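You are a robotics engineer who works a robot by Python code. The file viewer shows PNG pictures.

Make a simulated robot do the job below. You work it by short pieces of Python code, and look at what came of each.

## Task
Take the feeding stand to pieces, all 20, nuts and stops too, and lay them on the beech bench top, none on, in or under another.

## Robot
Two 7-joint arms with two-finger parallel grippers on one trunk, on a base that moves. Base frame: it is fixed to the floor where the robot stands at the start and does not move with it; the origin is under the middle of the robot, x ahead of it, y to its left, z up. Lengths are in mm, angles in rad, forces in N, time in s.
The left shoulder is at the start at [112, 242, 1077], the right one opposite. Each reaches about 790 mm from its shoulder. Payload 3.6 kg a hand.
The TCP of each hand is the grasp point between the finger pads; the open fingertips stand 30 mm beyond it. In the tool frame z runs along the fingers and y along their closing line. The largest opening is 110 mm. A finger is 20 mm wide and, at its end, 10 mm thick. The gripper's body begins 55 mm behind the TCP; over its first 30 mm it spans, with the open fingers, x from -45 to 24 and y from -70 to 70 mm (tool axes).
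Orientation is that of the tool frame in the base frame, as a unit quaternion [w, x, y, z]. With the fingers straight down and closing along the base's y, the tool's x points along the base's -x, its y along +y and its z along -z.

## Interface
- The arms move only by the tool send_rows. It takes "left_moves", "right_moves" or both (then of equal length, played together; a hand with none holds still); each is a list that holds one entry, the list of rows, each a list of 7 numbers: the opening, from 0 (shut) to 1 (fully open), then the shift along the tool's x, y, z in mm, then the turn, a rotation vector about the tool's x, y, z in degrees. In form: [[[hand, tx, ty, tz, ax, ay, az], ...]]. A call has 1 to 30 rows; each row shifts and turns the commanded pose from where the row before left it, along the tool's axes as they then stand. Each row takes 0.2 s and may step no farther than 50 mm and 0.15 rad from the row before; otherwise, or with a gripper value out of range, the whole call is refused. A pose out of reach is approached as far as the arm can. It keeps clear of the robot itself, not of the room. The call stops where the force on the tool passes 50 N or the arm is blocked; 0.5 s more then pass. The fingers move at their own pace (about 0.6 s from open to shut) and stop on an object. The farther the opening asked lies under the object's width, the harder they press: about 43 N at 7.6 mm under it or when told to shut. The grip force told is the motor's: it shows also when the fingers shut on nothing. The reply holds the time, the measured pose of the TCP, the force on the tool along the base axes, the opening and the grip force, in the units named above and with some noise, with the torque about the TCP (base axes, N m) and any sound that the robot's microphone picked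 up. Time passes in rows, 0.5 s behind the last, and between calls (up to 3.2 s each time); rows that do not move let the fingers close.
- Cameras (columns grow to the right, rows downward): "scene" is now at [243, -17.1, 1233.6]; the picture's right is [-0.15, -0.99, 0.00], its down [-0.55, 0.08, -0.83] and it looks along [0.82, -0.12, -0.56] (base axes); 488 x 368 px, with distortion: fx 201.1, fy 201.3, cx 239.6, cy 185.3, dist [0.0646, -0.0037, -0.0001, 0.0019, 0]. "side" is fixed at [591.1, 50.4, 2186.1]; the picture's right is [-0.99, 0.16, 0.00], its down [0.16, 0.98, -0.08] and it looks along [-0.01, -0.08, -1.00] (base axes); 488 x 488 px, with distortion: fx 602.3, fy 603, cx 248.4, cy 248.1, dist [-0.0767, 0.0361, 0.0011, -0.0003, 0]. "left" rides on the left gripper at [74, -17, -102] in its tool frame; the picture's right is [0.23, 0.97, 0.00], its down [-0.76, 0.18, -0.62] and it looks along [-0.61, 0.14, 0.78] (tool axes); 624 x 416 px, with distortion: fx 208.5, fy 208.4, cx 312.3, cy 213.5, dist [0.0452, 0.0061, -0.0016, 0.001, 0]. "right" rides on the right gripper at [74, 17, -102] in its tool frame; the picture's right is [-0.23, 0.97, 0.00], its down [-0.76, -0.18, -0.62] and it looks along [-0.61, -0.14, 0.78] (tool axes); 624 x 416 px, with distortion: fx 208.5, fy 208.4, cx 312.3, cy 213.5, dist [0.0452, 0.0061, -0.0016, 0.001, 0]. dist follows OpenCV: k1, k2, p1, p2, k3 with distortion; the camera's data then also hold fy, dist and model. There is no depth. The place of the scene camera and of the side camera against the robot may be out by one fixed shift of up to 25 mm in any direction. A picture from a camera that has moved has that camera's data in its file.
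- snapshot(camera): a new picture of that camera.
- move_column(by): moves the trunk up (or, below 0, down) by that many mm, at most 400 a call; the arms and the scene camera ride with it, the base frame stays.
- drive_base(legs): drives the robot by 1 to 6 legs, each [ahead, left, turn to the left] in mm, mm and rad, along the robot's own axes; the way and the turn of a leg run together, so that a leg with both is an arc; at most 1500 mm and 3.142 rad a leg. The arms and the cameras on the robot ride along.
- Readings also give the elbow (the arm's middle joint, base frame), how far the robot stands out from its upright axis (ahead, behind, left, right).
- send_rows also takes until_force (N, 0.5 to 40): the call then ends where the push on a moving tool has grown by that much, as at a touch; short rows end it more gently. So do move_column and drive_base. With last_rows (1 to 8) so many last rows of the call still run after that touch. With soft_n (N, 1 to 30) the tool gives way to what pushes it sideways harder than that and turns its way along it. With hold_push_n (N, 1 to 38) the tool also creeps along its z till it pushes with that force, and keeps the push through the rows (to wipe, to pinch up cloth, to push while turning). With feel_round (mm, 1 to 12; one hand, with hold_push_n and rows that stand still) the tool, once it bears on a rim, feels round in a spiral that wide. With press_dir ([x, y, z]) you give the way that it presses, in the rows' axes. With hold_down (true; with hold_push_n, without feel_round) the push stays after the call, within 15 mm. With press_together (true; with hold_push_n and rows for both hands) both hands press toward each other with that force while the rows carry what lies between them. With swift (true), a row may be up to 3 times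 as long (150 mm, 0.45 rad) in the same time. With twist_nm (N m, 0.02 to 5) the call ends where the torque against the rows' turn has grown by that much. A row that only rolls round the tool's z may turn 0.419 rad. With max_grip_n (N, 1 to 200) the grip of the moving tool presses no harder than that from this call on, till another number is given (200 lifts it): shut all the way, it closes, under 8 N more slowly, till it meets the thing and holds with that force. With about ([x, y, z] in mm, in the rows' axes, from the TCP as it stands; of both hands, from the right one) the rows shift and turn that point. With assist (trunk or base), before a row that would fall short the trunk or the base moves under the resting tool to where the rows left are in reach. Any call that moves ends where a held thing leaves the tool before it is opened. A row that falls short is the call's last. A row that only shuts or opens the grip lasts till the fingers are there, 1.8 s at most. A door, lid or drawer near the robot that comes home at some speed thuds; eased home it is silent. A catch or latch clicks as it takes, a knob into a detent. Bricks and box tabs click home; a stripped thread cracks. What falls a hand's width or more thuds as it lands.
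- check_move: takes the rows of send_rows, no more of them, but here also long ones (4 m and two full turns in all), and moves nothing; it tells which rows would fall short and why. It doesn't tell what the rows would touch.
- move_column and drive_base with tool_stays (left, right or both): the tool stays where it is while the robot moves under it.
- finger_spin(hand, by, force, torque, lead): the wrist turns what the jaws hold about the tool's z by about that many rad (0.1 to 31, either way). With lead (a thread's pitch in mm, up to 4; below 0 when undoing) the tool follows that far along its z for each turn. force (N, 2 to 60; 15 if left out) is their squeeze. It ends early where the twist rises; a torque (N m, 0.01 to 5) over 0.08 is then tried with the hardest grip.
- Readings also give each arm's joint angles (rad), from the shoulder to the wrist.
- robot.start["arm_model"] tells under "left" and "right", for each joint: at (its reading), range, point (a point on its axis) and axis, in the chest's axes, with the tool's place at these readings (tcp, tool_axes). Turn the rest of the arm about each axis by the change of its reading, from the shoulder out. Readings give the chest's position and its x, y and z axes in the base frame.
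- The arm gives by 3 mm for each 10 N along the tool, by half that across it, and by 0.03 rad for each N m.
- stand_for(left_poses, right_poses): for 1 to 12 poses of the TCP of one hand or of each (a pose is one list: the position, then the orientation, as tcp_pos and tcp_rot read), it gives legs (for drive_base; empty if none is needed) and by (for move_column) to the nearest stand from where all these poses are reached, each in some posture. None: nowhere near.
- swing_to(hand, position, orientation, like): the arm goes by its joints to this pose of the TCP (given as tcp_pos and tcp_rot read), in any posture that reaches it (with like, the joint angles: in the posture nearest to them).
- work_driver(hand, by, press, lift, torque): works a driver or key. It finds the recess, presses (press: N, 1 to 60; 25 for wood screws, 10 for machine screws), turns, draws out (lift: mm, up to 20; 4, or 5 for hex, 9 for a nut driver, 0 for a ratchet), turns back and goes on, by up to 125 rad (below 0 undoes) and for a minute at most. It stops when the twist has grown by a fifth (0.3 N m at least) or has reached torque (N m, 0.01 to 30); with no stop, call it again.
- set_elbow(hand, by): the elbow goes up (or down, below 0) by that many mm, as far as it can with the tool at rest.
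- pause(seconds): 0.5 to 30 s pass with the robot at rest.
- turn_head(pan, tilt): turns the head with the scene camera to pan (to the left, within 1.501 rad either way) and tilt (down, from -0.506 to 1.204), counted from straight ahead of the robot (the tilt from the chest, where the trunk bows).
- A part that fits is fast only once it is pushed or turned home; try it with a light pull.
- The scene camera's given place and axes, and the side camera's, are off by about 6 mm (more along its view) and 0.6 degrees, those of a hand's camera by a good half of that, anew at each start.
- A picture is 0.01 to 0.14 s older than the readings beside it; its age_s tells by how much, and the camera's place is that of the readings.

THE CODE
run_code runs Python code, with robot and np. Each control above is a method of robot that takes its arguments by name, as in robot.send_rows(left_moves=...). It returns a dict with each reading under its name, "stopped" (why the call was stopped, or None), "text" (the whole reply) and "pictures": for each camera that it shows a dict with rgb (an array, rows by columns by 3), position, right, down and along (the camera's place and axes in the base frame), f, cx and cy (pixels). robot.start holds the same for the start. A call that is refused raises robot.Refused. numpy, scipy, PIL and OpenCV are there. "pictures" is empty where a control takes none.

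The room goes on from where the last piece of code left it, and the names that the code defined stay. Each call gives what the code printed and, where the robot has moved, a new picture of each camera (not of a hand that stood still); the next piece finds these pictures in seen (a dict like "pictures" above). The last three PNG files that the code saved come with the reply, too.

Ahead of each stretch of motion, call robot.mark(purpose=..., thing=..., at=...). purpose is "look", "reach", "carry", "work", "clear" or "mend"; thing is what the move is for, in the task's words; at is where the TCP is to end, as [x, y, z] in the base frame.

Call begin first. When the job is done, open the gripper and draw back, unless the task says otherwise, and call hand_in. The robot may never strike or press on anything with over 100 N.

Request:
begin()

```text
The code runs in /workdir/runs/start0.
time_s: 0.0
left_tcp_pos: [402.9, 90.5, 1186.1]
left_tcp_rot: [0.0, 0.0, 1.0, 0.0]
left_contact_force: [-0.4, 0.5, 0.7]
left_wrist_torque: [-0.01, -0.02, 0.01]
left_opening: 109.9
left_grip_force: 0.0
left_joint angles: [2.604, 0.45, -1.531, 1.682, -1.669, 2.32, -2.644]
left_elbow: [316.4, 350.0, 1283.6]
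right_tcp_pos: [366.6, -187.5, 1191.8]
right_tcp_rot: [-0.001, 0.0, 1.0, 0.0]
right_contact_force: [-0.3, -0.2, 1.1]
right_wrist_torque: [0.01, -0.01, -0.04]
right_opening: 110.0
right_grip_force: 0.0
right_joint angles: [2.644, 0.756, -1.489, 1.881, -1.772, 2.532, -2.838]
right_elbow: [276.5, -435.8, 1257.5]
trunk travel left (down, up): [-195.0, 568.0]
robot x, y, heading: [-0.5, -1.1, -0.002]
stands out: [458.0, 270.0, 412.0, 499.0]
chest position: [94.0, -0.8, 1081.5]
chest axes: [[0.9662, 0.0, -0.2579], [0.0, 1.0, 0.0001], [0.2579, -0.0001, 0.9662]]
head pan, tilt: [-0.15, 0.592]
at 0 s; pictures: scene, right, left, side
```

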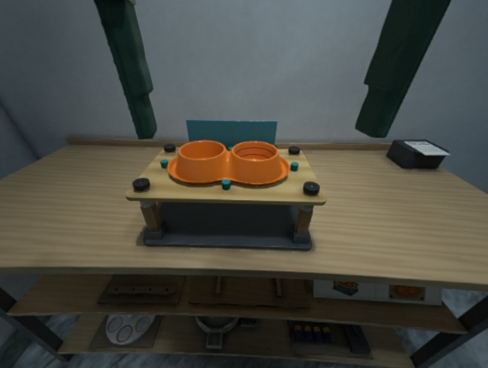

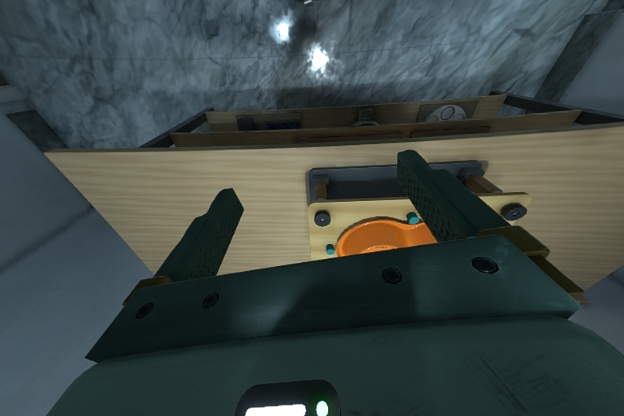

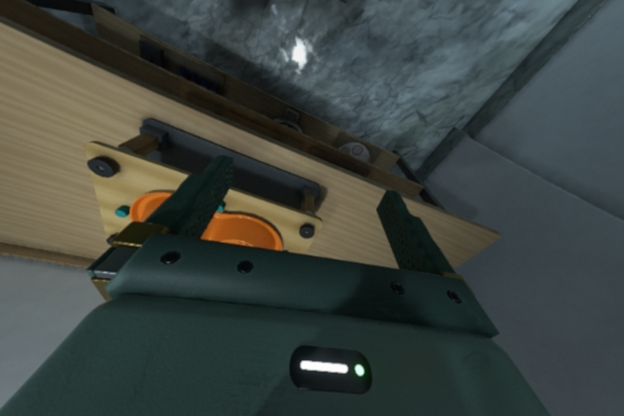

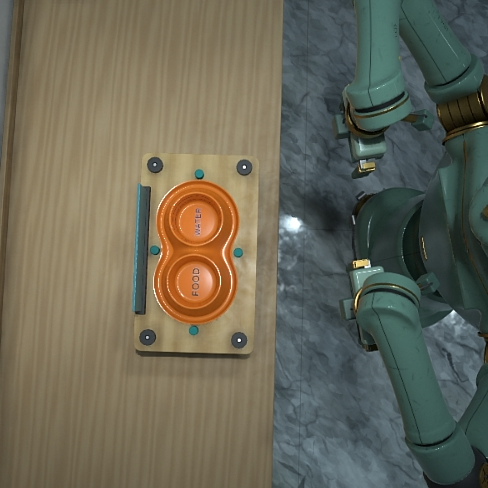

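```python
import numpy as np, cv2, os
from PIL import Image
print(robot.start.keys())
print(robot.start['text'])
print(robot.start['arm_model'])
P=robot.start['pictures']
for k,v in P.items():
    print(k,{a:(b if a!='rgb' else b.shape) for a,b in v.items()})
def crop(p,box,s,name):
    im=Image.fromarray(p['rgb'] if isinstance(p,dict) else p).crop(box)
    im=im.resize((int(im.width*s),int(im.height*s)),Image.BICUBIC); im.save(name)
crop(P['scene'],(110,100,350,270),5,'a.png')
crop(P['side'],(110,135,290,375),5,'b.png')
print([m for m in dir(robot) if not m.startswith('_')])
```

```text
dict_keys(['stopped', 'text', 'time_s', 'left_tcp_pos', 'left_tcp_rot', 'left_contact_force', 'left_wrist_torque', 'left_opening', 'left_grip_force', 'left_joint angles', 'left_elbow', 'right_tcp_pos', 'right_tcp_rot', 'right_contact_force', 'right_wrist_torque', 'right_opening', 'right_grip_force', 'right_joint angles', 'right_elbow', 'trunk travel left (down, up)', 'robot x, y, heading', 'stands out', 'chest position', 'chest axes', 'head pan, tilt', 'pictures', 'arm_model'])
time_s: 0.0
left_tcp_pos: [402.9, 90.5, 1186.1]
left_tcp_rot: [0.0, 0.0, 1.0, 0.0]
left_contact_force: [-0.4, 0.5, 0.7]
left_wrist_torque: [-0.01, -0.02, 0.01]
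left_opening: 109.9
left_grip_force: 0.0
left_joint angles: [2.604, 0.45, -1.531, 1.682, -1.669, 2.32, -2.644]
left_elbow: [316.4, 350.0, 1283.6]
right_tcp_pos: [366.6, -187.5, 1191.8]
right_tcp_rot: [-0.001, 0.0, 1.0, 0.0]
right_contact_force: [-0.3, -0.2, 1.1]
right_wrist_torque: [0.01, -0.01, -0.04]
right_opening: 110.0
right_grip_force: 0.0
right_joint angles: [2.644, 0.756, -1.489, 1.881, -1.772, 2.532, -2.838]
right_elbow: [276.5, -435.8, 1257.5]
trunk travel left (down, up): [-195.0, 568.0]
robot x, y, heading: [-0.5, -1.1, -0.002]
stands out: [458.0, 270.0, 412.0, 499.0]
chest position: [94.0, -0.8, 1081.5]
chest axes: [[0.9662, 0.0, -0.2579], [0.0, 1.0, 0.0001], [0.2579, -0.0001, 0.9662]]
head pan, tilt: [-0.15, 0.592]
{'left': {'at': [2.60403, 0.45082, -1.53118, 1.68215, -1.66941, 2.31902, -2.64365], 'range': [[-1.15192, 2.96706], [-0.40143, 2.56563], [-2.56563, 2.56563], [0.03491, 2.51327], [-2.86234, 2.86234], [-2.86234, 2.86234], [-3.00197, 3.00197]], 'point': [[19.3, 173.7, 0.1], [19.3, 241.8, 0.1], [62.4, 282.5, 72.5], [168.5, 351.5, 252.9], [195.0, 274.3, 304.8], [221.7, 89.8, 364.7], [235.9, 89.8, 311.6]], 'axis': [[0.0, -1.0, 0.0001], [-0.8592, 0.0, 0.5116], [-0.4605, -0.4357, -0.7734], [0.8674, -0.0357, -0.4964], [-0.1363, 0.9423, -0.3059], [0.2704, 0.7613, 0.5894], [-0.2577, 0.0005, 0.9662]], 'slides': [False, False, False, False, False, False, False], 'tcp': [270.7, 89.7, 181.1], 'tool_axes': [[-0.9662, -0.0006, -0.2577], [-0.0005, 1.0, -0.0006], [0.2577, -0.0005, -0.9662]]}, 'right': {'at': [2.64452, 0.7552, -1.48859, 1.88146, -1.77168, 2.5316, -2.83756], 'range': [[-1.15192, 2.96706], [-0.40143, 2.56563], [-2.56563, 2.56563], [0.03491, 2.51327], [-2.86234, 2.86234], [-2.86234, 2.86234], [-3.00197, 3.00197]], 'point': [[19.3, -173.6, 0.2], [19.3, -241.7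, 0.2], [51.8, -305.8, 60.1], [134.9, -434.3, 218.6], [159.2, -363.9, 280.1], [185.7, -187.5, 361.1], [199.8, -187.5, 308.0]], 'axis': [[0.0, -1.0, 0.0001], [0.8792, 0.0, -0.4764], [0.3469, -0.6854, 0.6403], [-0.9031, -0.0598, 0.4253], [0.135, 0.9005, 0.4133], [-0.1223, 0.8262, -0.55], [0.2574, 0.0003, -0.9663]], 'slides': [False, False, False, False, False, False, False], 'tcp': [234.6, -187.5, 177.5], 'tool_axes': [[-0.9663, -0.0005, -0.2574], [-0.0006, 1.0, 0.0001], [0.2574, 0.0003, -0.9663]]}}
scene {'position': array([ 243. ,  -17.1, 1233.6]), 'right': array([-0.1489, -0.9889,  0.    ]), 'down': array([-0.5526,  0.0832, -0.8293]), 'along': array([ 0.82  , -0.1235, -0.5588]), 'f': 201.1, 'cx': 239.6, 'cy': 185.3, 'fy': 201.3, 'dist': array([ 0.0646, -0.0037, -0.0001,  0.0019,  0.    ]), 'model': 'radial', 'age_s': 0.07, 'rgb': (368, 488, 3)}
right {'position': array([ 292.8, -169.9, 1293.8]), 'right': array([ 0.2274,  0.9738, -0.0011]), 'down': array([ 0.7613, -0.1771,  0.6237]), 'along': array([ 0.6072, -0.1427, -0.7817]), 'f': 208.5, 'cx': 312.3, 'cy': 213.5, 'fy': 208.4, 'dist': array([ 0.0452,  0.0061, -0.0016,  0.001 ,  0.    ]), 'model': 'radial', 'age_s': 0.076, 'rgb': (416, 624, 3)}
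left {'position': array([ 327.8,   71.9, 1288.3]), 'right': array([-2.277e-01,  9.737e-01, -7.000e-04]), 'down': array([0.7619, 0.1786, 0.6225]), 'along': array([ 0.6063,  0.1413, -0.7826]), 'f': 208.5, 'cx': 312.3, 'cy': 213.5, 'fy': 208.4, 'dist': array([ 0.0452,  0.0061, -0.0016,  0.001 ,  0.    ]), 'model': 'radial', 'age_s': 0.097, 'rgb': (416, 624, 3)}
side {'position': array([ 591.1,   50.4, 2186.1]), 'right': array([-0.9869,  0.1616,  0.    ]), 'down': array([ 0.161 ,  0.9833, -0.0848]), 'along': array([-0.0137, -0.0837, -0.9964]), 'f': 602.3, 'cx': 248.4, 'cy': 248.1, 'fy': 603.0, 'dist': array([-0.0767,  0.0361,  0.0011, -0.0003,  0.    ]), 'model': 'radial', 'age_s': 0.078, 'rgb': (488, 488, 3)}
['Refused', 'start']
at 0 s; pictures: a.png, b.png
```

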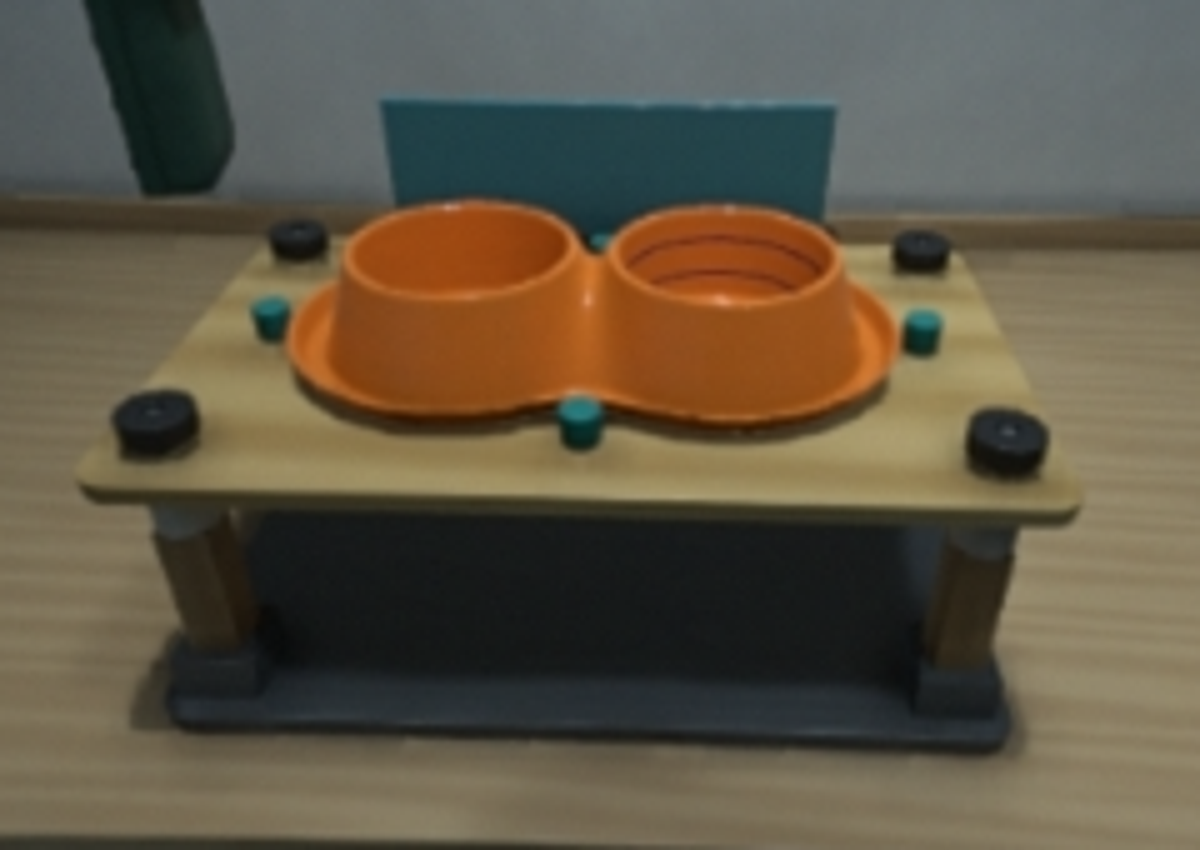

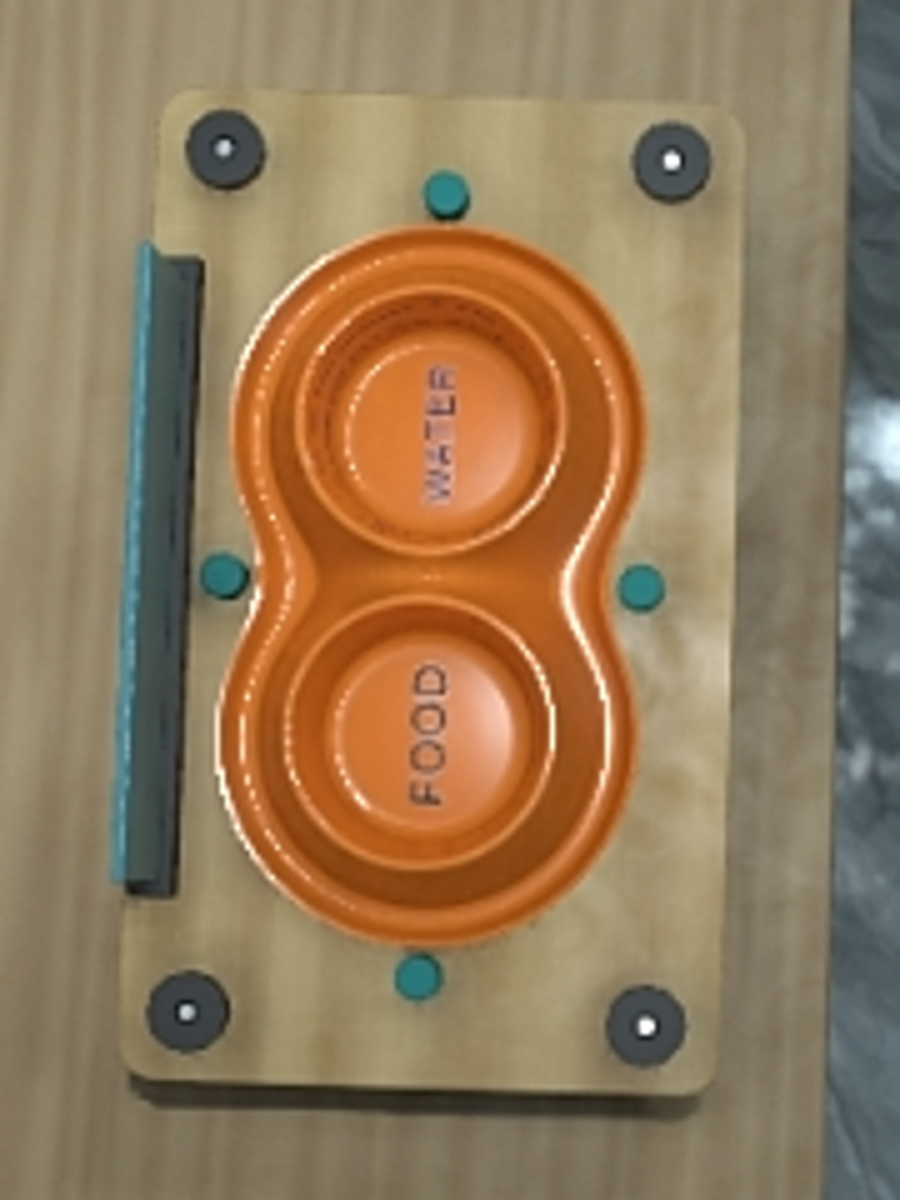

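```python
from scipy.spatial.transform import Rotation as Rot
def Kof(p): return np.array([[p['f'],0,p['cx']],[0,p['fy'],p['cy']],[0,0,1.]])
def Rof(p):
    R=np.array([p['right'],p['down'],p['along']],float)
    u,s,vt=np.linalg.svd(R); return u@vt
def ray(p,uv):
    n=cv2.undistortPointsIter(np.array([[uv]],float),Kof(p),np.array(p['dist'],float),None,None,(3,100,1e-9))[0,0] if hasattr(cv2,'undistortPointsIter') else cv2.undistortPoints(np.array([[uv]],float),Kof(p),np.array(p['dist'],float))[0,0]
    d=Rof(p).T@np.array([n[0],n[1],1]); return np.array(p['position'],float),d/np.linalg.norm(d)
def proj(p,X):
    X=np.atleast_2d(np.array(X,float)); c=(X-np.array(p['position']))@Rof(p).T
    uv,_=cv2.projectPoints(c,np.zeros(3),np.zeros(3),Kof(p),np.array(p['dist'],float)); return uv[:,0]
def onz(p,uv,z):
    o,d=ray(p,uv); return o+d*(z-o[2])/d[2]
def tri(*obs):
    A=np.zeros((3,3));b=np.zeros(3);rs=[]
    for p,uv in obs:
        o,d=ray(p,uv);M=np.eye(3)-np.outer(d,d);A+=M;b+=M@o;rs.append((o,M))
    X=np.linalg.solve(A,b); return X,[round(float(np.linalg.norm(M@(X-o))),1) for o,M in rs]
def snap(c,n=1):
    ps=[robot.snapshot(camera=c)['pictures'][c] for i in range(n)]
    p=dict(ps[-1]); p['rgb']=np.mean([q['rgb'].astype(float) for q in ps],0).round().astype(np.uint8)
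    for k in ('position','right','down','along'): p[k]=np.mean([q[k] for q in ps],0)
    return p
from PIL import ImageDraw
def view(p,box,s,name,gam=1.0,pts=None,grid=10,lines=None):
    a=p['rgb'] if isinstance(p,dict) else p
    a=(255*(a/255.)**gam).astype(np.uint8)
    box=[int(round(b)) for b in box]
    im=Image.fromarray(a).crop(box); im=im.resize((int(im.width*s),int(im.height*s)),Image.BICUBIC)
    d=ImageDraw.Draw(im)
    f=lambda u,v:((u-box[0]+.5)*s,(v-box[1]+.5)*s)
    if grid:
        for u in range(-(-box[0]//grid)*grid,box[2],grid):
            x=f(u,0)[0]; d.line([x,0,x,8],fill='yellow'); d.text((x+2,8),str(u),fill='yellow')
        for v in range(-(-box[1]//grid)*grid,box[3],grid):
            y=f(0,v)[1]; d.line([0,y,8,y],fill='yellow'); d.text((10,y-4),str(v),fill='yellow')
    if pts is not None:
        for u,v in pts:
            x,y=f(u,v); d.line([x-4,y,x+4,y],fill='red'); d.line([x,y-4,x,y+4],fill='red')
    if lines is not None:
        for L in lines:
            d.line([f(u,v) for u,v in L],fill=(255,0,255))
    im.save(name)
np.set_printoptions(precision=1,suppress=True,linewidth=160)
r=robot.snapshot(camera='scene'); print(r['text'])
S0=snap('scene',6); T0=snap('side',6); L0=snap('left',4); R0=snap('right',4)
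print(robot.snapshot(camera='scene')['text'])
sc=lambda x,y:(110+x/5-.5,100+y/5-.5)
sd=lambda x,y:(110+x/5-.5,135+y/5-.5)
pairs={'nutFL':((155,409),(646,1026)),'nutFR':((1008,431),(672,160)),'nutBL':((298,233),(187,1012)),'nutBR':((922,242),(224,147)),
'stopF':((580,408),(641,587)),'stopL':((270,305),(417,977)),'stopR':((923,318),(445,191)),'stopB':((603,240),(222,575)),'guardL':((381,100),(118,882)),'guardR':((838,106),(146,241))}
for k,(a,b) in pairs.items(): print(k,*tri((S0,sc(*a)),(T0,sd(*b))))
view(S0,(0,100,488,368),3,'a.png',0.7,grid=20)
view(R0,(290,140,550,270),5,'b.png',0.8)
view(L0,(70,100,340,270),5,'c.png',0.8)
```

```text
taken
taken
nutFL [ 621.   127.9 1007.2] [3.8, 3.8]
nutFR [ 557.5 -211.1 1003.6] [0.5, 0.5]
nutBL [ 796.8   94.4 1008.3] [4.1, 4.1]
nutBR [ 733.4 -243.3 1008. ] [1.7, 1.7]
stopF [ 596.9  -42.6 1006.2] [2.1, 2.1]
stopL [ 706.    95.3 1009.5] [4.1, 4.1]
stopR [ 649.  -211.5 1007.5] [1.6, 1.6]
stopB [ 758.5  -71.9 1010.4] [3.7, 3.7]
guardL [ 803.2   40.3 1077.1] [3.2, 3.2]
guardR [ 759.1 -195.8 1076.4] [1.5, 1.5]
at 0 s; pictures: a.png, b.png, c.png
```

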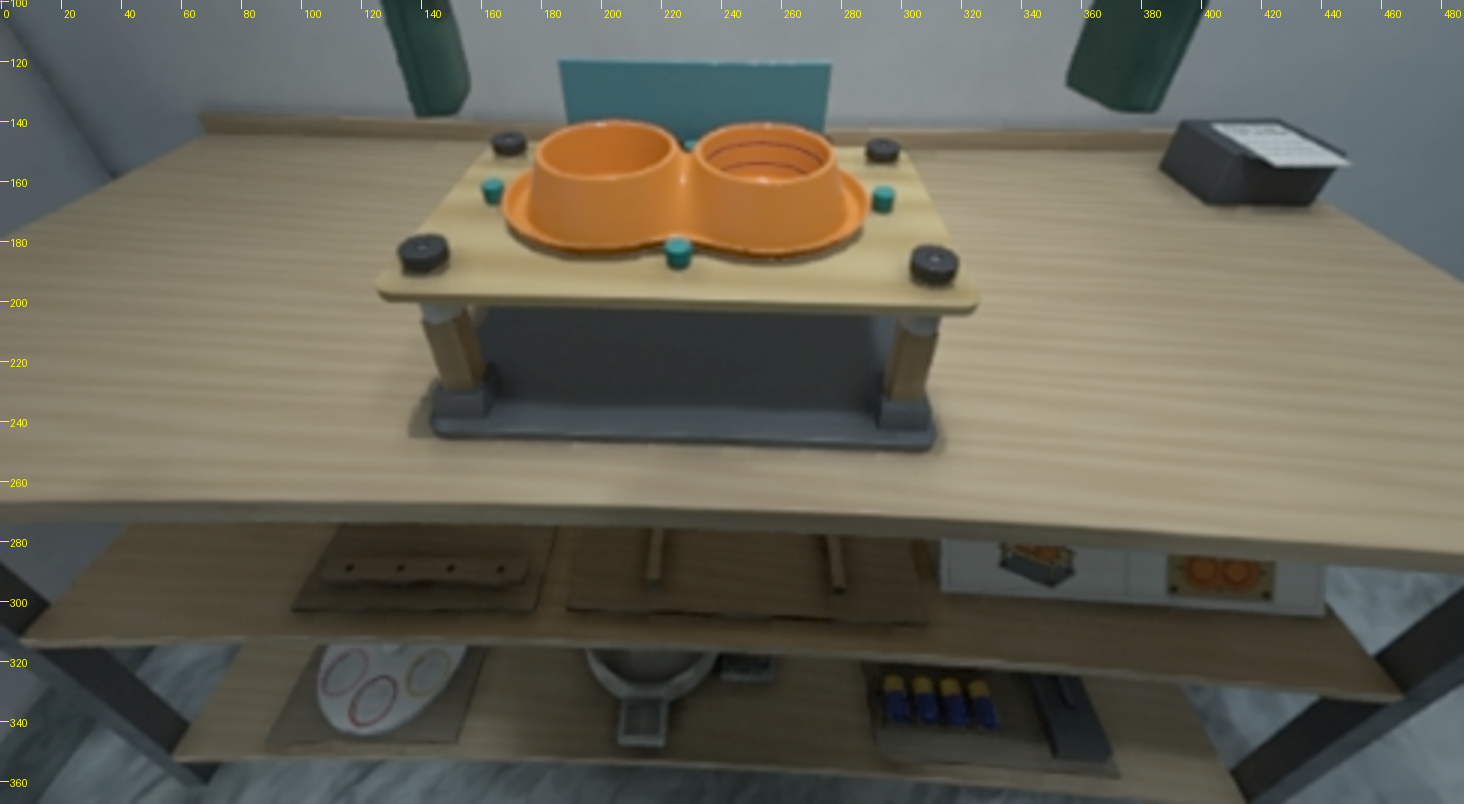

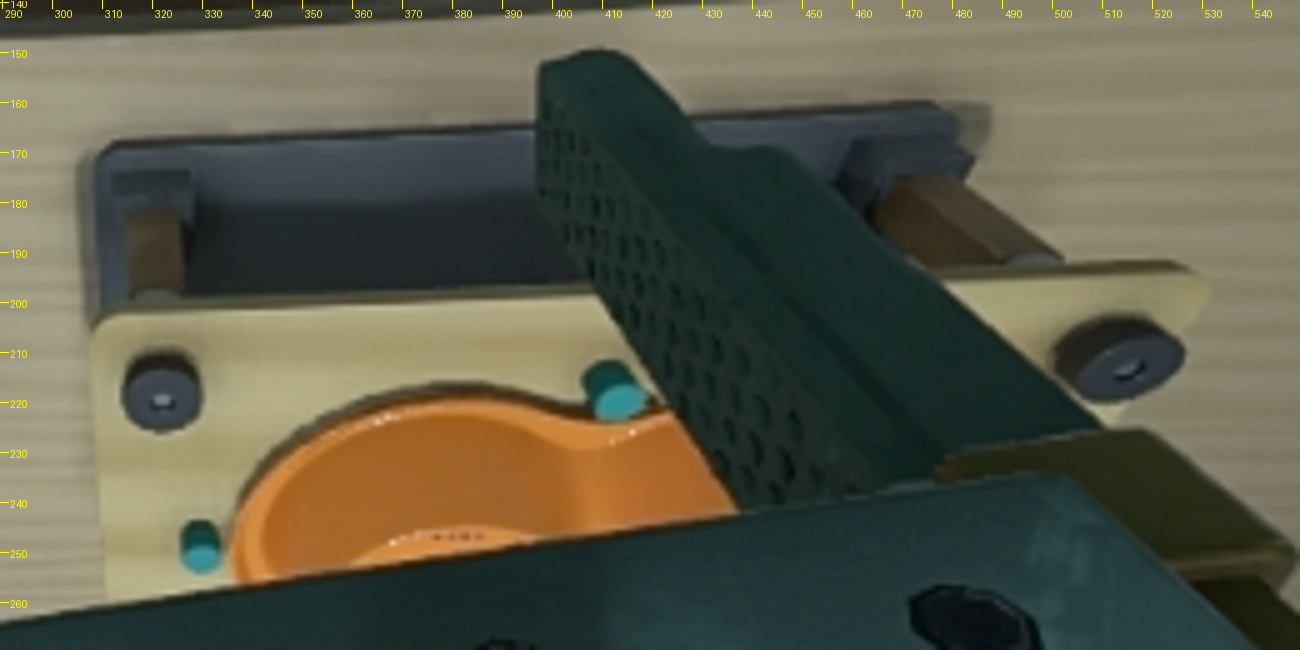

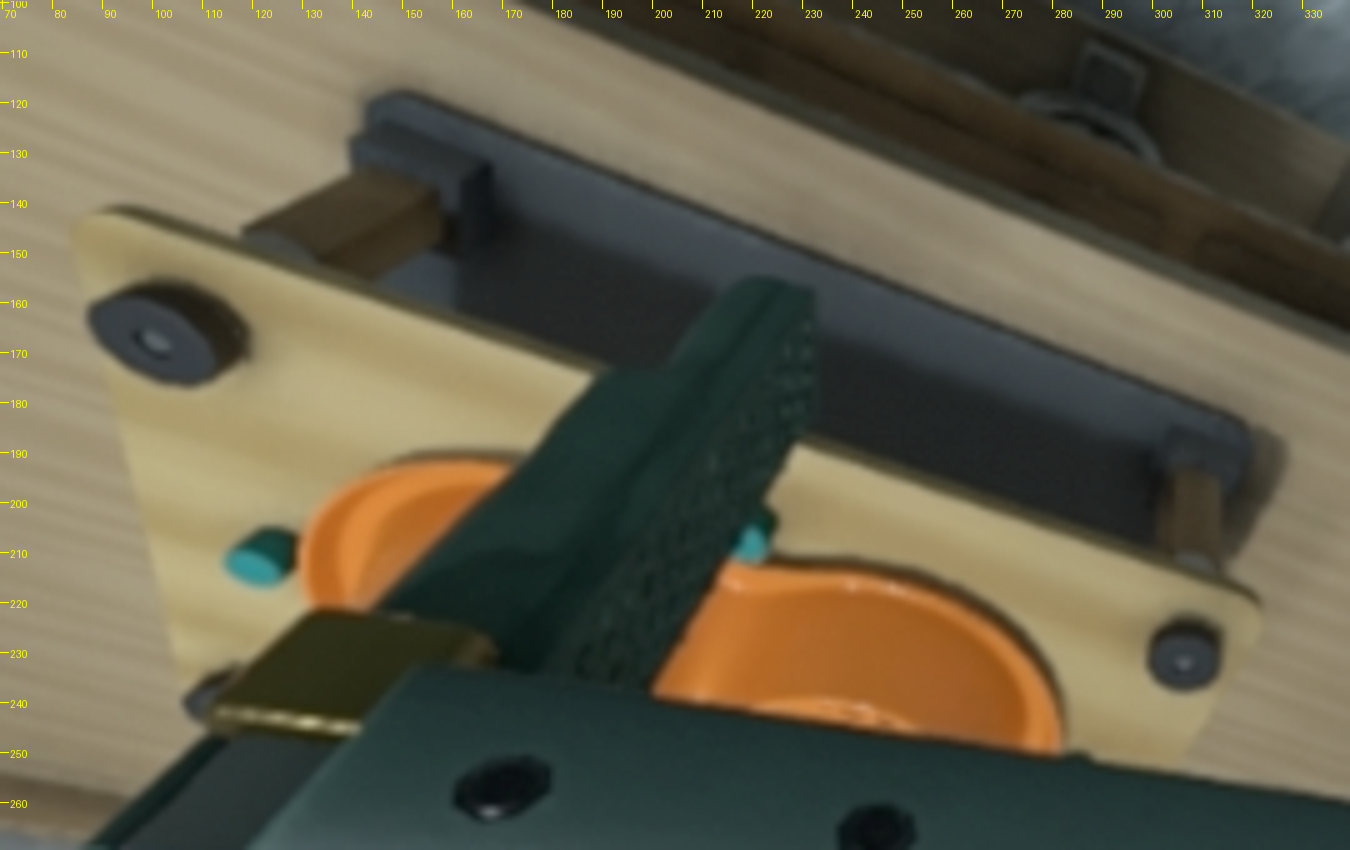

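```python
from scipy.optimize import least_squares
for p,c in ((S0,'scene'),(T0,'side'),(L0,'left'),(R0,'right')): p['cam']=c
OBS=[]  # (picture, point name, uv, sigma)
for k,(a,b) in pairs.items():
    OBS+= [(S0,k,sc(*a),.5),(T0,k,sd(*b),.5)]
OBS+=[(R0,'nutFR',(321.9,219.7),.5),(R0,'nutFL',(516.1,212.5),.7),(R0,'stopF',(413.5,219.9),.5),(R0,'stopR',(329.9,251.1),.5),
(L0,'nutFR',(99.9,167.7),.7),(L0,'nutFL',(306.5,232.1),.5),(L0,'stopR',(120.1,212.9),.5),(L0,'stopF',(219.1,208.5),1)]
CAMS=['scene','side','left','right']; COR={c:np.zeros(6) for c in CAMS}
def cor(p,c=None):
    if p.get('cored'): return p
    if c is None: c=COR[p['cam']]
    R=Rof(p); q=dict(p); q['position']=np.array(p['position'])+R.T@c[:3]
    R2=Rot.from_rotvec(np.radians(c[3:])).as_matrix()@R
    q['right'],q['down'],q['along']=R2; q['cored']=True; return q
KNOWN={}
SIG={'scene':[12,12,14,.5,.5,.5],'side':[12,12,14,.5,.5,.5],'left':[2,2,3,.25,.25,.25],'right':[2,2,3,.25,.25,.25]}
def bundle(extra=None,verbose=True):
    global PT
    names=sorted({o[1] for o in OBS})
    X0=[]
    for n in names:
        ob=[(cor(o[0]),o[2]) for o in OBS if o[1]==n]
        X0.append(KNOWN[n][0] if n in KNOWN else tri(*ob)[0])
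    x0=np.r_[np.concatenate([COR[c] for c in CAMS]),np.ravel(X0)]
    pics={}
    for o in OBS: pics.setdefault(id(o[0]),(o[0],[]))[1].append(o)
    def res(x):
        C={c:x[6*i:6*i+6] for i,c in enumerate(CAMS)}; X=dict(zip(names,x[24:].reshape(-1,3))); r=[]
        for p,os_ in pics.values():
            uv=proj(cor(p,C[p['cam']]),[X[o[1]] for o in os_])
            r.append(((uv-np.array([o[2] for o in os_]))/np.array([[o[3]] for o in os_])).ravel())
        for c in CAMS: r.append(C[c]/SIG[c])
        for n,(v,s) in KNOWN.items():
            if n in X: r.append((X[n]-v)/s)
        if extra: r.append(np.ravel(extra(X)))
        return np.concatenate(r)
    s=least_squares(res,x0,loss='soft_l1',f_scale=2)
    for i,c in enumerate(CAMS): COR[c]=s.x[6*i:6*i+6]
    PT=dict(zip(names,s.x[24:].reshape(-1,3)))
    if verbose:
        print('cost',s.cost,len(s.fun))
        for c in CAMS: print(c,np.round(COR[c],2).tolist())
        for n in names: print(n,PT[n],[round(float(np.linalg.norm(proj(cor(o[0]),PT[n])[0]-o[2])),1) for o in OBS if o[1]==n])
def ex(X):
    z=[X['nut'+k][2] for k in ('FL','FR','BL','BR')]; z2=[X['stop'+k][2] for k in 'FLRB']
    return np.r_[(z-np.mean(z))/.3,(z2-np.mean(z2))/.3,(X['guardL'][2]-X['guardR'][2])/.3]
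bundle(ex)
view(S0,(120,170,180,255),12,'a.png',0.6,grid=5)
view(S0,(275,170,335,255),12,'b.png',0.6,grid=5)
view(S0,(305,265,450,310),9,'c.png',0.5)
```

```text
cost 8.009440110855055 89
scene [2.79, 17.22, 9.65, 0.45, -0.19, 0.18]
side [3.06, 0.02, 4.35, 0.08, -0.14, 0.43]
left [0.51, 0.58, -4.19, 0.12, 0.04, 0.03]
right [-0.13, -0.01, 3.41, 0.01, 0.16, -0.05]
guardL [ 801.4   40.5 1052.1] [0.2, 0.1]
guardR [ 757.2 -198.1 1052.1] [0.2, 0.1]
nutBL [794.3  94.9 983.6] [0.3, 0.1]
nutBR [ 731.  -246.3  983.7] [0.1, 0.1]
nutFL [615.7 127.9 983.7] [0.2, 0.2, 0.5, 0.4]
nutFR [ 552.4 -213.1  983.7] [0.4, 0.2, 0.1, 0.4]
stopB [756.  -73.5 984.8] [0.5, 0.3]
stopF [591.5 -43.7 984.7] [0.3, 0.2, 0.1, 1.1]
stopL [702.3  95.5 984.8] [0.2, 0.1]
stopR [ 644.7 -213.8  984.7] [0.2, 0.2, 0.2, 0.3]
at 0 s; pictures: a.png, b.png, c.png
```

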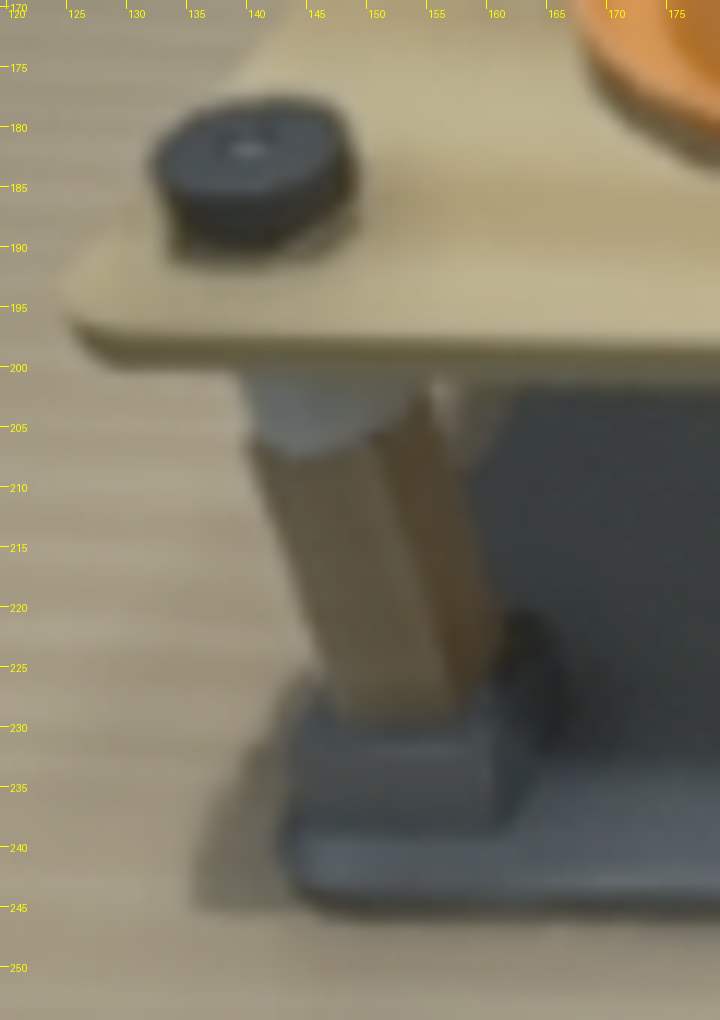

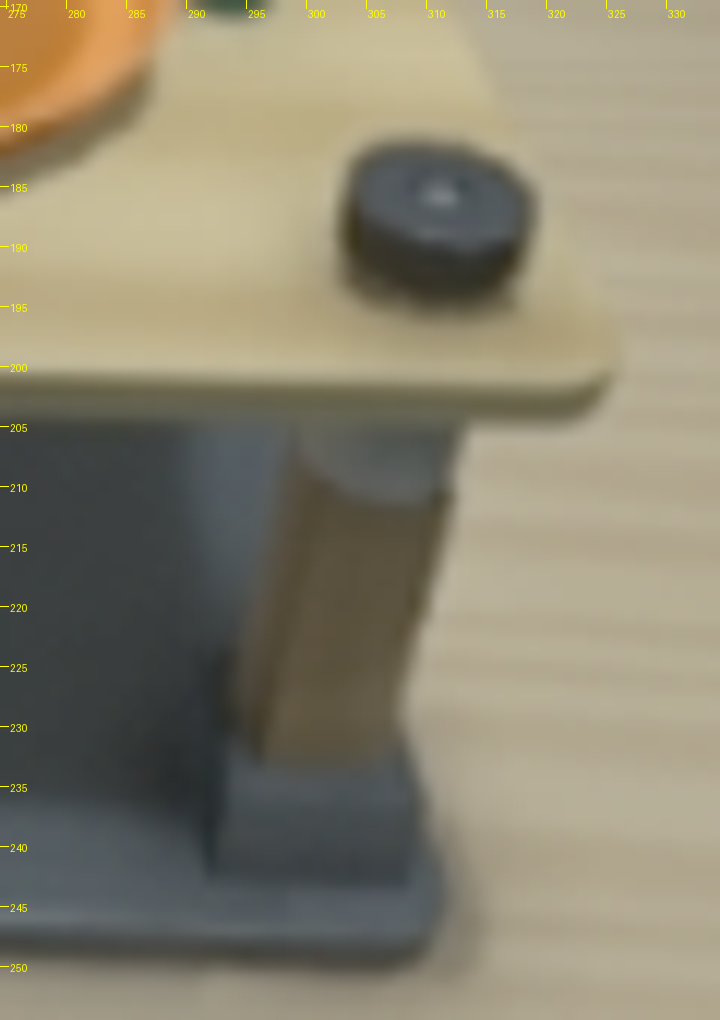

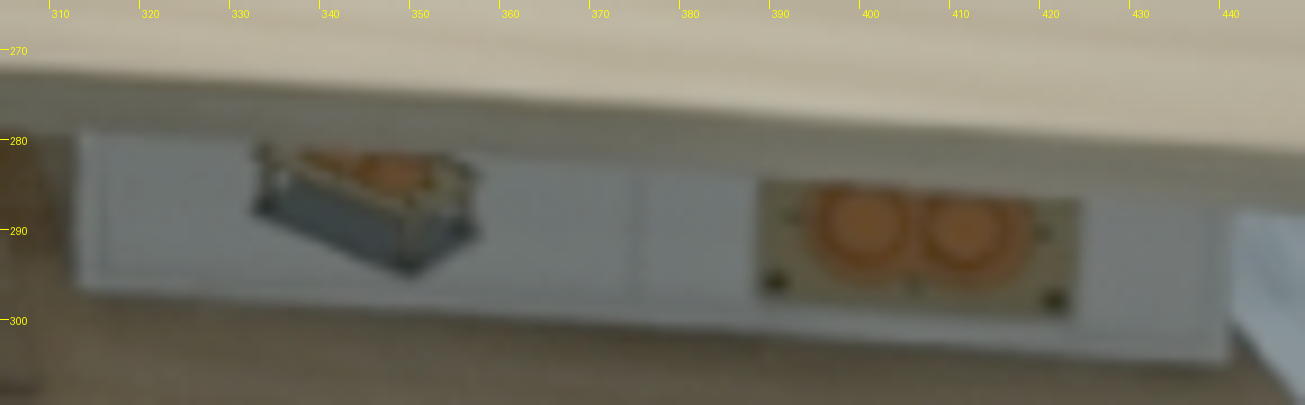

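```python
def setframe():
    global C0,ANG,EA,EB
    C0=np.mean([PT['nut'+k] for k in ('FL','FR','BL','BR')],0); C0[2]=0
    b=PT['nutFL']+PT['nutBL']-PT['nutFR']-PT['nutBR']; ANG=np.arctan2(-b[0],b[1])
    EA=np.array([np.cos(ANG),np.sin(ANG),0]); EB=np.array([-np.sin(ANG),np.cos(ANG),0])
setframe(); print(C0,np.degrees(ANG))
EZ=np.array([0,0,1.])
def W(a,b,z): return C0+a*EA+b*EB+z*EZ
def Ls(X): X=np.array(X,float)-C0; return np.array([X@EA,X@EB,X[2]])
def ona(p,uv,a):
    o,d=ray(cor(p),uv); return Ls(o+d*(a-(o-C0)@EA)/(d@EA))
def onb(p,uv,b):
    o,d=ray(cor(p),uv); return Ls(o+d*(b-(o-C0)@EB)/(d@EB))
def oz(p,uv,z): return Ls(onz(cor(p),uv,z))
for k in PT: print(k,Ls(PT[k]))
print('deck edges',[oz(T0,sd(*q),966) for q in ((450,96),(420,1085),(731,600),(157,180),(123,980))])
print('rail',[oz(T0,sd(*q),976) for q in ((204,260),(178,897),(128,893))])
print('nut d',oz(T0,sd(606,1026),984),oz(T0,sd(686,1026),984),'stop d',oz(T0,sd(394,977),985),oz(T0,sd(441,977),985))
print('deck front',ona(S0,(300,201),-117),ona(S0,(300,204.5),-117))
print('leg',ona(S0,(306,211.3),-103),ona(S0,(302,233.2),-103),'socket',ona(S0,(301,236),-110),ona(S0,(300,243),-110),'base',ona(S0,(295,247.5),-121),ona(S0,(295,250.3),-121))
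print('socket R',ona(R0,(319.5,177.3),-110),ona(R0,(319.5,173),-110),'base',ona(R0,(330,168.5),-121),ona(R0,(330,166.5),-121))
for z in (840,850,860):
    print(z,'front edge',oz(T0,(283,20),z),oz(T0,(272.5,470),z),oz(S0,(100,267),z),oz(S0,(380,275.5),z),oz(R0,(200,148),z),oz(R0,(47,151.5),z),oz(L0,(499,235),z))
    print('back',oz(T0,(28,20),z),oz(T0,(5,200),z),oz(S0,(68,144.5),z),oz(S0,(350,149.5),z),'box',oz(S0,(402,168),z),oz(S0,(386,155),z),oz(S0,(436,168),z),'right',oz(S0,(487,193),z),'left',oz(S0,(0,179),z))
for z in (1010,1015,1020,1025):
    print(z,'bowl rim',[oz(T0,sd(*q),z) for q in ((430,553),(422,597),(420,867),(434,287),(563,425),(297,420))],oz(S0,sc(728,304),z),oz(S0,sc(728,208),z))
```

```text
[673.3 -59.1   0. ] -10.510979090294835
guardL [ 107.7  121.3 1052.1]
guardR [ 107.9 -121.4 1052.1]
nutBL [ 90.8 173.5 983.6]
nutBR [  90.8 -173.4  983.7]
nutFL [-90.8 173.4 983.7]
nutFR [ -90.8 -173.5  983.7]
stopB [ 84.    0.9 984.8]
stopF [-83.2   0.3 984.7]
stopL [  0.3 157.3 984.8]
stopR [   0.1 -157.3  984.7]
deck edges [array([   1.4, -201.2,  966. ]), array([ -0.7, 200.9, 966. ]), array([-119.8,    3.1,  966. ]), array([ 120.6, -163. ,  966. ]), array([120.1, 162.9, 966. ])]
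rail [array([  98.1, -128.3,  976. ]), array([ 97.6, 128.8, 976. ]), array([117.7, 127.8, 976. ])]
nut d [-74.9 174.1 984. ] [-106.4  173.2  984. ] stop d [  9.4 157.3 985. ] [ -9.2 156.8 985. ]
deck front [-117.  -149.7  963.5] [-117.  -151.2  954.7]
leg [-103.  -171.6  925. ] [-103.  -174.8  858.1] socket [-110.  -171.3  856.4] [-110.  -172.9  832.6] base [-121.  -159.6  829.6] [-121.  -161.1  819.7]
socket R [-110.  -174.4  851.5] [-110.  -173.9  830.1] base [-121.  -148.4  830.7] [-121.  -147.7  820.1]
840 front edge [-170.5 -556.6  840. ] [-171.3  464.9  840. ] [-188.7  248.2  840. ] [-186.2 -306.5  840. ] [-186.3 -433.8  840. ] [-184.4 -750.1  840. ] [-178.6  737.   840. ]
back [ 429.  -543.6  840. ] [ 452.  -114.1  840. ] [398.6 737.8 840. ] [ 406.2 -492.6  840. ] box [ 246.7 -606.4  840. ] [ 353.9 -610.1  840. ] [ 249.4 -718.1  840. ] right [ 101.7 -744.6  840. ] left [118.3 740.3 840. ]
850 front edge [-170.  -551.8  850. ] [-170.8  462.1  850. ] [-195.2  240.5  850. ] [-192.8 -299.3  850. ] [-189.9 -428.1  850. ] [-188.1 -737.4  850. ] [-182.8  722.1  850. ]
back [ 425.  -538.9  850. ] [ 447.8 -112.6  850. ] [376.3 717.  850. ] [ 383.7 -480.5  850. ] box [ 228.6 -591.2  850. ] [ 332.9 -594.8  850. ] [ 231.2 -700.   850. ] right [  87.4 -725.8  850. ] left [103.5 719.5 850. ]
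860 front edge [-169.5 -547.   860. ] [-170.3  459.3  860. ] [-201.7  232.8  860. ] [-199.4 -292.2  860. ] [-193.6 -422.4  860. ] [-191.8 -724.8  860. ] [-186.9  707.3  860. ]
back [ 421.1 -534.1  860. ] [ 443.7 -111.   860. ] [354.1 696.2 860. ] [ 361.3 -468.4  860. ] box [ 210.4 -576.1  860. ] [ 311.8 -579.6  860. ] [ 212.9 -681.9  860. ] right [  73.1 -706.9  860. ] left [ 88.8 698.6 860. ]
1010 bowl rim [array([  -1.2,   -8.7, 1010. ]), array([   1.3,    8.6, 1010. ]), array([  -1.6,  113.3, 1010. ]), array([   1.1, -113.8, 1010. ]), array([ -51.5,  -60.5, 1010. ]), array([  53. ,  -59.6, 1010. ])] [ -36.9  -61.8 1010. ] [  71.9  -65.  1010. ]
1015 bowl rim [array([  -1.6,   -8.3, 1015. ]), array([   0.9,    8.9, 1015. ]), array([  -2. ,  113.3, 1015. ]), array([   0.6, -112.9, 1015. ]), array([ -51.7,  -59.8, 1015. ]), array([  52.3,  -58.9, 1015. ])] [ -46.6  -61.3 1015. ] [  59.5  -64.4 1015. ]
1020 bowl rim [array([  -2. ,   -7.8, 1020. ]), array([   0.4,    9.3, 1020. ]), array([  -2.5,  113.2, 1020. ]), array([   0.2, -112. , 1020. ]), array([ -51.9,  -59.2, 1020. ]), array([  51.6,  -58.3, 1020. ])] [ -56.3  -60.7 1020. ] [  47.1  -63.8 1020. ]
1025 bowl rim [array([  -2.5,   -7.4, 1025. ]), array([  -0. ,    9.7, 1025. ]), array([  -2.9,  113.1, 1025. ]), array([  -0.2, -111.2, 1025. ]), array([ -52.2,  -58.5, 1025. ]), array([  51. ,  -57.6, 1025. ])] [ -66.   -60.2 1025. ] [  34.8  -63.2 1025. ]
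at 0 s; pictures: none, as the robot has not moved
```

```python
AM=robot.start['arm_model']; ST=robot.start
def q2R(q): return Rot.from_quat([q[1],q[2],q[3],q[0]]).as_matrix()
def R2q(R): q=Rot.from_matrix(R).as_quat(); return [q[3],q[0],q[1],q[2]]
RD=np.diag([-1.,1,-1])
def Rz(d): return Rot.from_euler('z',d,degrees=True).as_matrix()
def Rx(d): return Rot.from_euler('x',d,degrees=True).as_matrix()
def Ry(d): return Rot.from_euler('y',d,degrees=True).as_matrix()
def ori(yaw=0,ty=0,tx=0): return Rz(np.degrees(ANG)+yaw)@RD@Ry(ty)@Rx(tx)
def pose(X,R): return [float(v) for v in list(X)+R2q(R)]
def fk(h,q):
    m=AM[h]; R=np.eye(3); t=np.zeros(3); pts=[];axs=[]
    for i in range(7):
        p=np.array(m['point'][i]); a=np.array(m['axis'][i]); a=a/np.linalg.norm(a)
        pts.append(R@p+t); axs.append(R@a)
        Ri=Rot.from_rotvec(a*(q[i]-m['at'][i])).as_matrix()
        t=t+R@(p-Ri@p); R=R@Ri
    return R@np.array(m['tcp'])+t, R@np.array(m['tool_axes']).T, np.array(pts), np.array(axs)
for h in ('left','right'):
    p,R,pts,axs=fk(h,ST[h+'_joint angles']); Rc=np.array(ST['chest axes']).T; pc=np.array(ST['chest position'])
    print(Rc@p+pc, np.round(Rc@R,2).tolist()); print(pts@Rc.T+pc)
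lp=[pose(W(91,173,1000),ori()),pose(W(-91,173,1000),ori()),pose(W(-100,300,850),ori()),pose(W(100,300,850),ori()),pose(W(108,0,1120),ori(-90))]
rp=[pose(W(91,-173,1000),ori()),pose(W(-91,-173,1000),ori()),pose(W(-100,-300,850),ori()),pose(W(0,-480,880),ori())]
print(robot.stand_for(left_poses=lp,right_poses=rp)['text'])
print(robot.stand_for(left_poses=[pose(W(265,210,850),ori())],right_poses=[pose(W(265,-210,850),ori())])['text'])
print(robot.check_move(left_moves=[[[1,-390,0,180,0,0,0]]])['text'])
view(T0,(300,0,488,488),3,'a.png',0.7,grid=20)
```

```text
[ 402.    88.7 1186.6] [[-1.0, -0.0, -0.0], [-0.0, 1.0, 0.0], [0.0, 0.0, -1.0]]
[[ 112.7  172.9 1076.6]
 [ 112.7  241.  1076.6]
 [ 173.   281.6 1135.5]
 [ 322.1  350.4 1282.5]
 [ 361.   273.2 1325.8]
 [ 402.2   88.6 1376.7]
 [ 402.1   88.7 1321.7]]
[ 366.6 -188.6 1192.4] [[-1.0, 0.0, -0.0], [0.0, 1.0, 0.0], [0.0, 0.0, -1.0]]
[[ 112.7 -174.4 1076.7]
 [ 112.7 -242.5 1076.7]
 [ 159.5 -306.7 1126.1]
 [ 280.7 -435.3 1257.7]
 [ 320.2 -365.  1310.8]
 [ 366.9 -188.7 1382.4]
 [ 366.8 -188.7 1327.4]]
legs: [[225.0, -75.0, 0.0], [0.0, 0.0, -0.262]]
by: 0.0
legs: [[300.0, 0.0, 0.0], [0.0, 0.0, -0.262]]
by: 0.0
left hand would fall short: row 1 (row 1: joint 7 at its end (1 is at the shoulder); short by 215.0 mm and 0.017 rad; no clear posture reaches the last pose from here; it does with the base 200.0 mm ahead and 0.0 to the left; with assist the robot looks for a place from which the rows are in reach)
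at 0 s; pictures: scene, side, a.png
```

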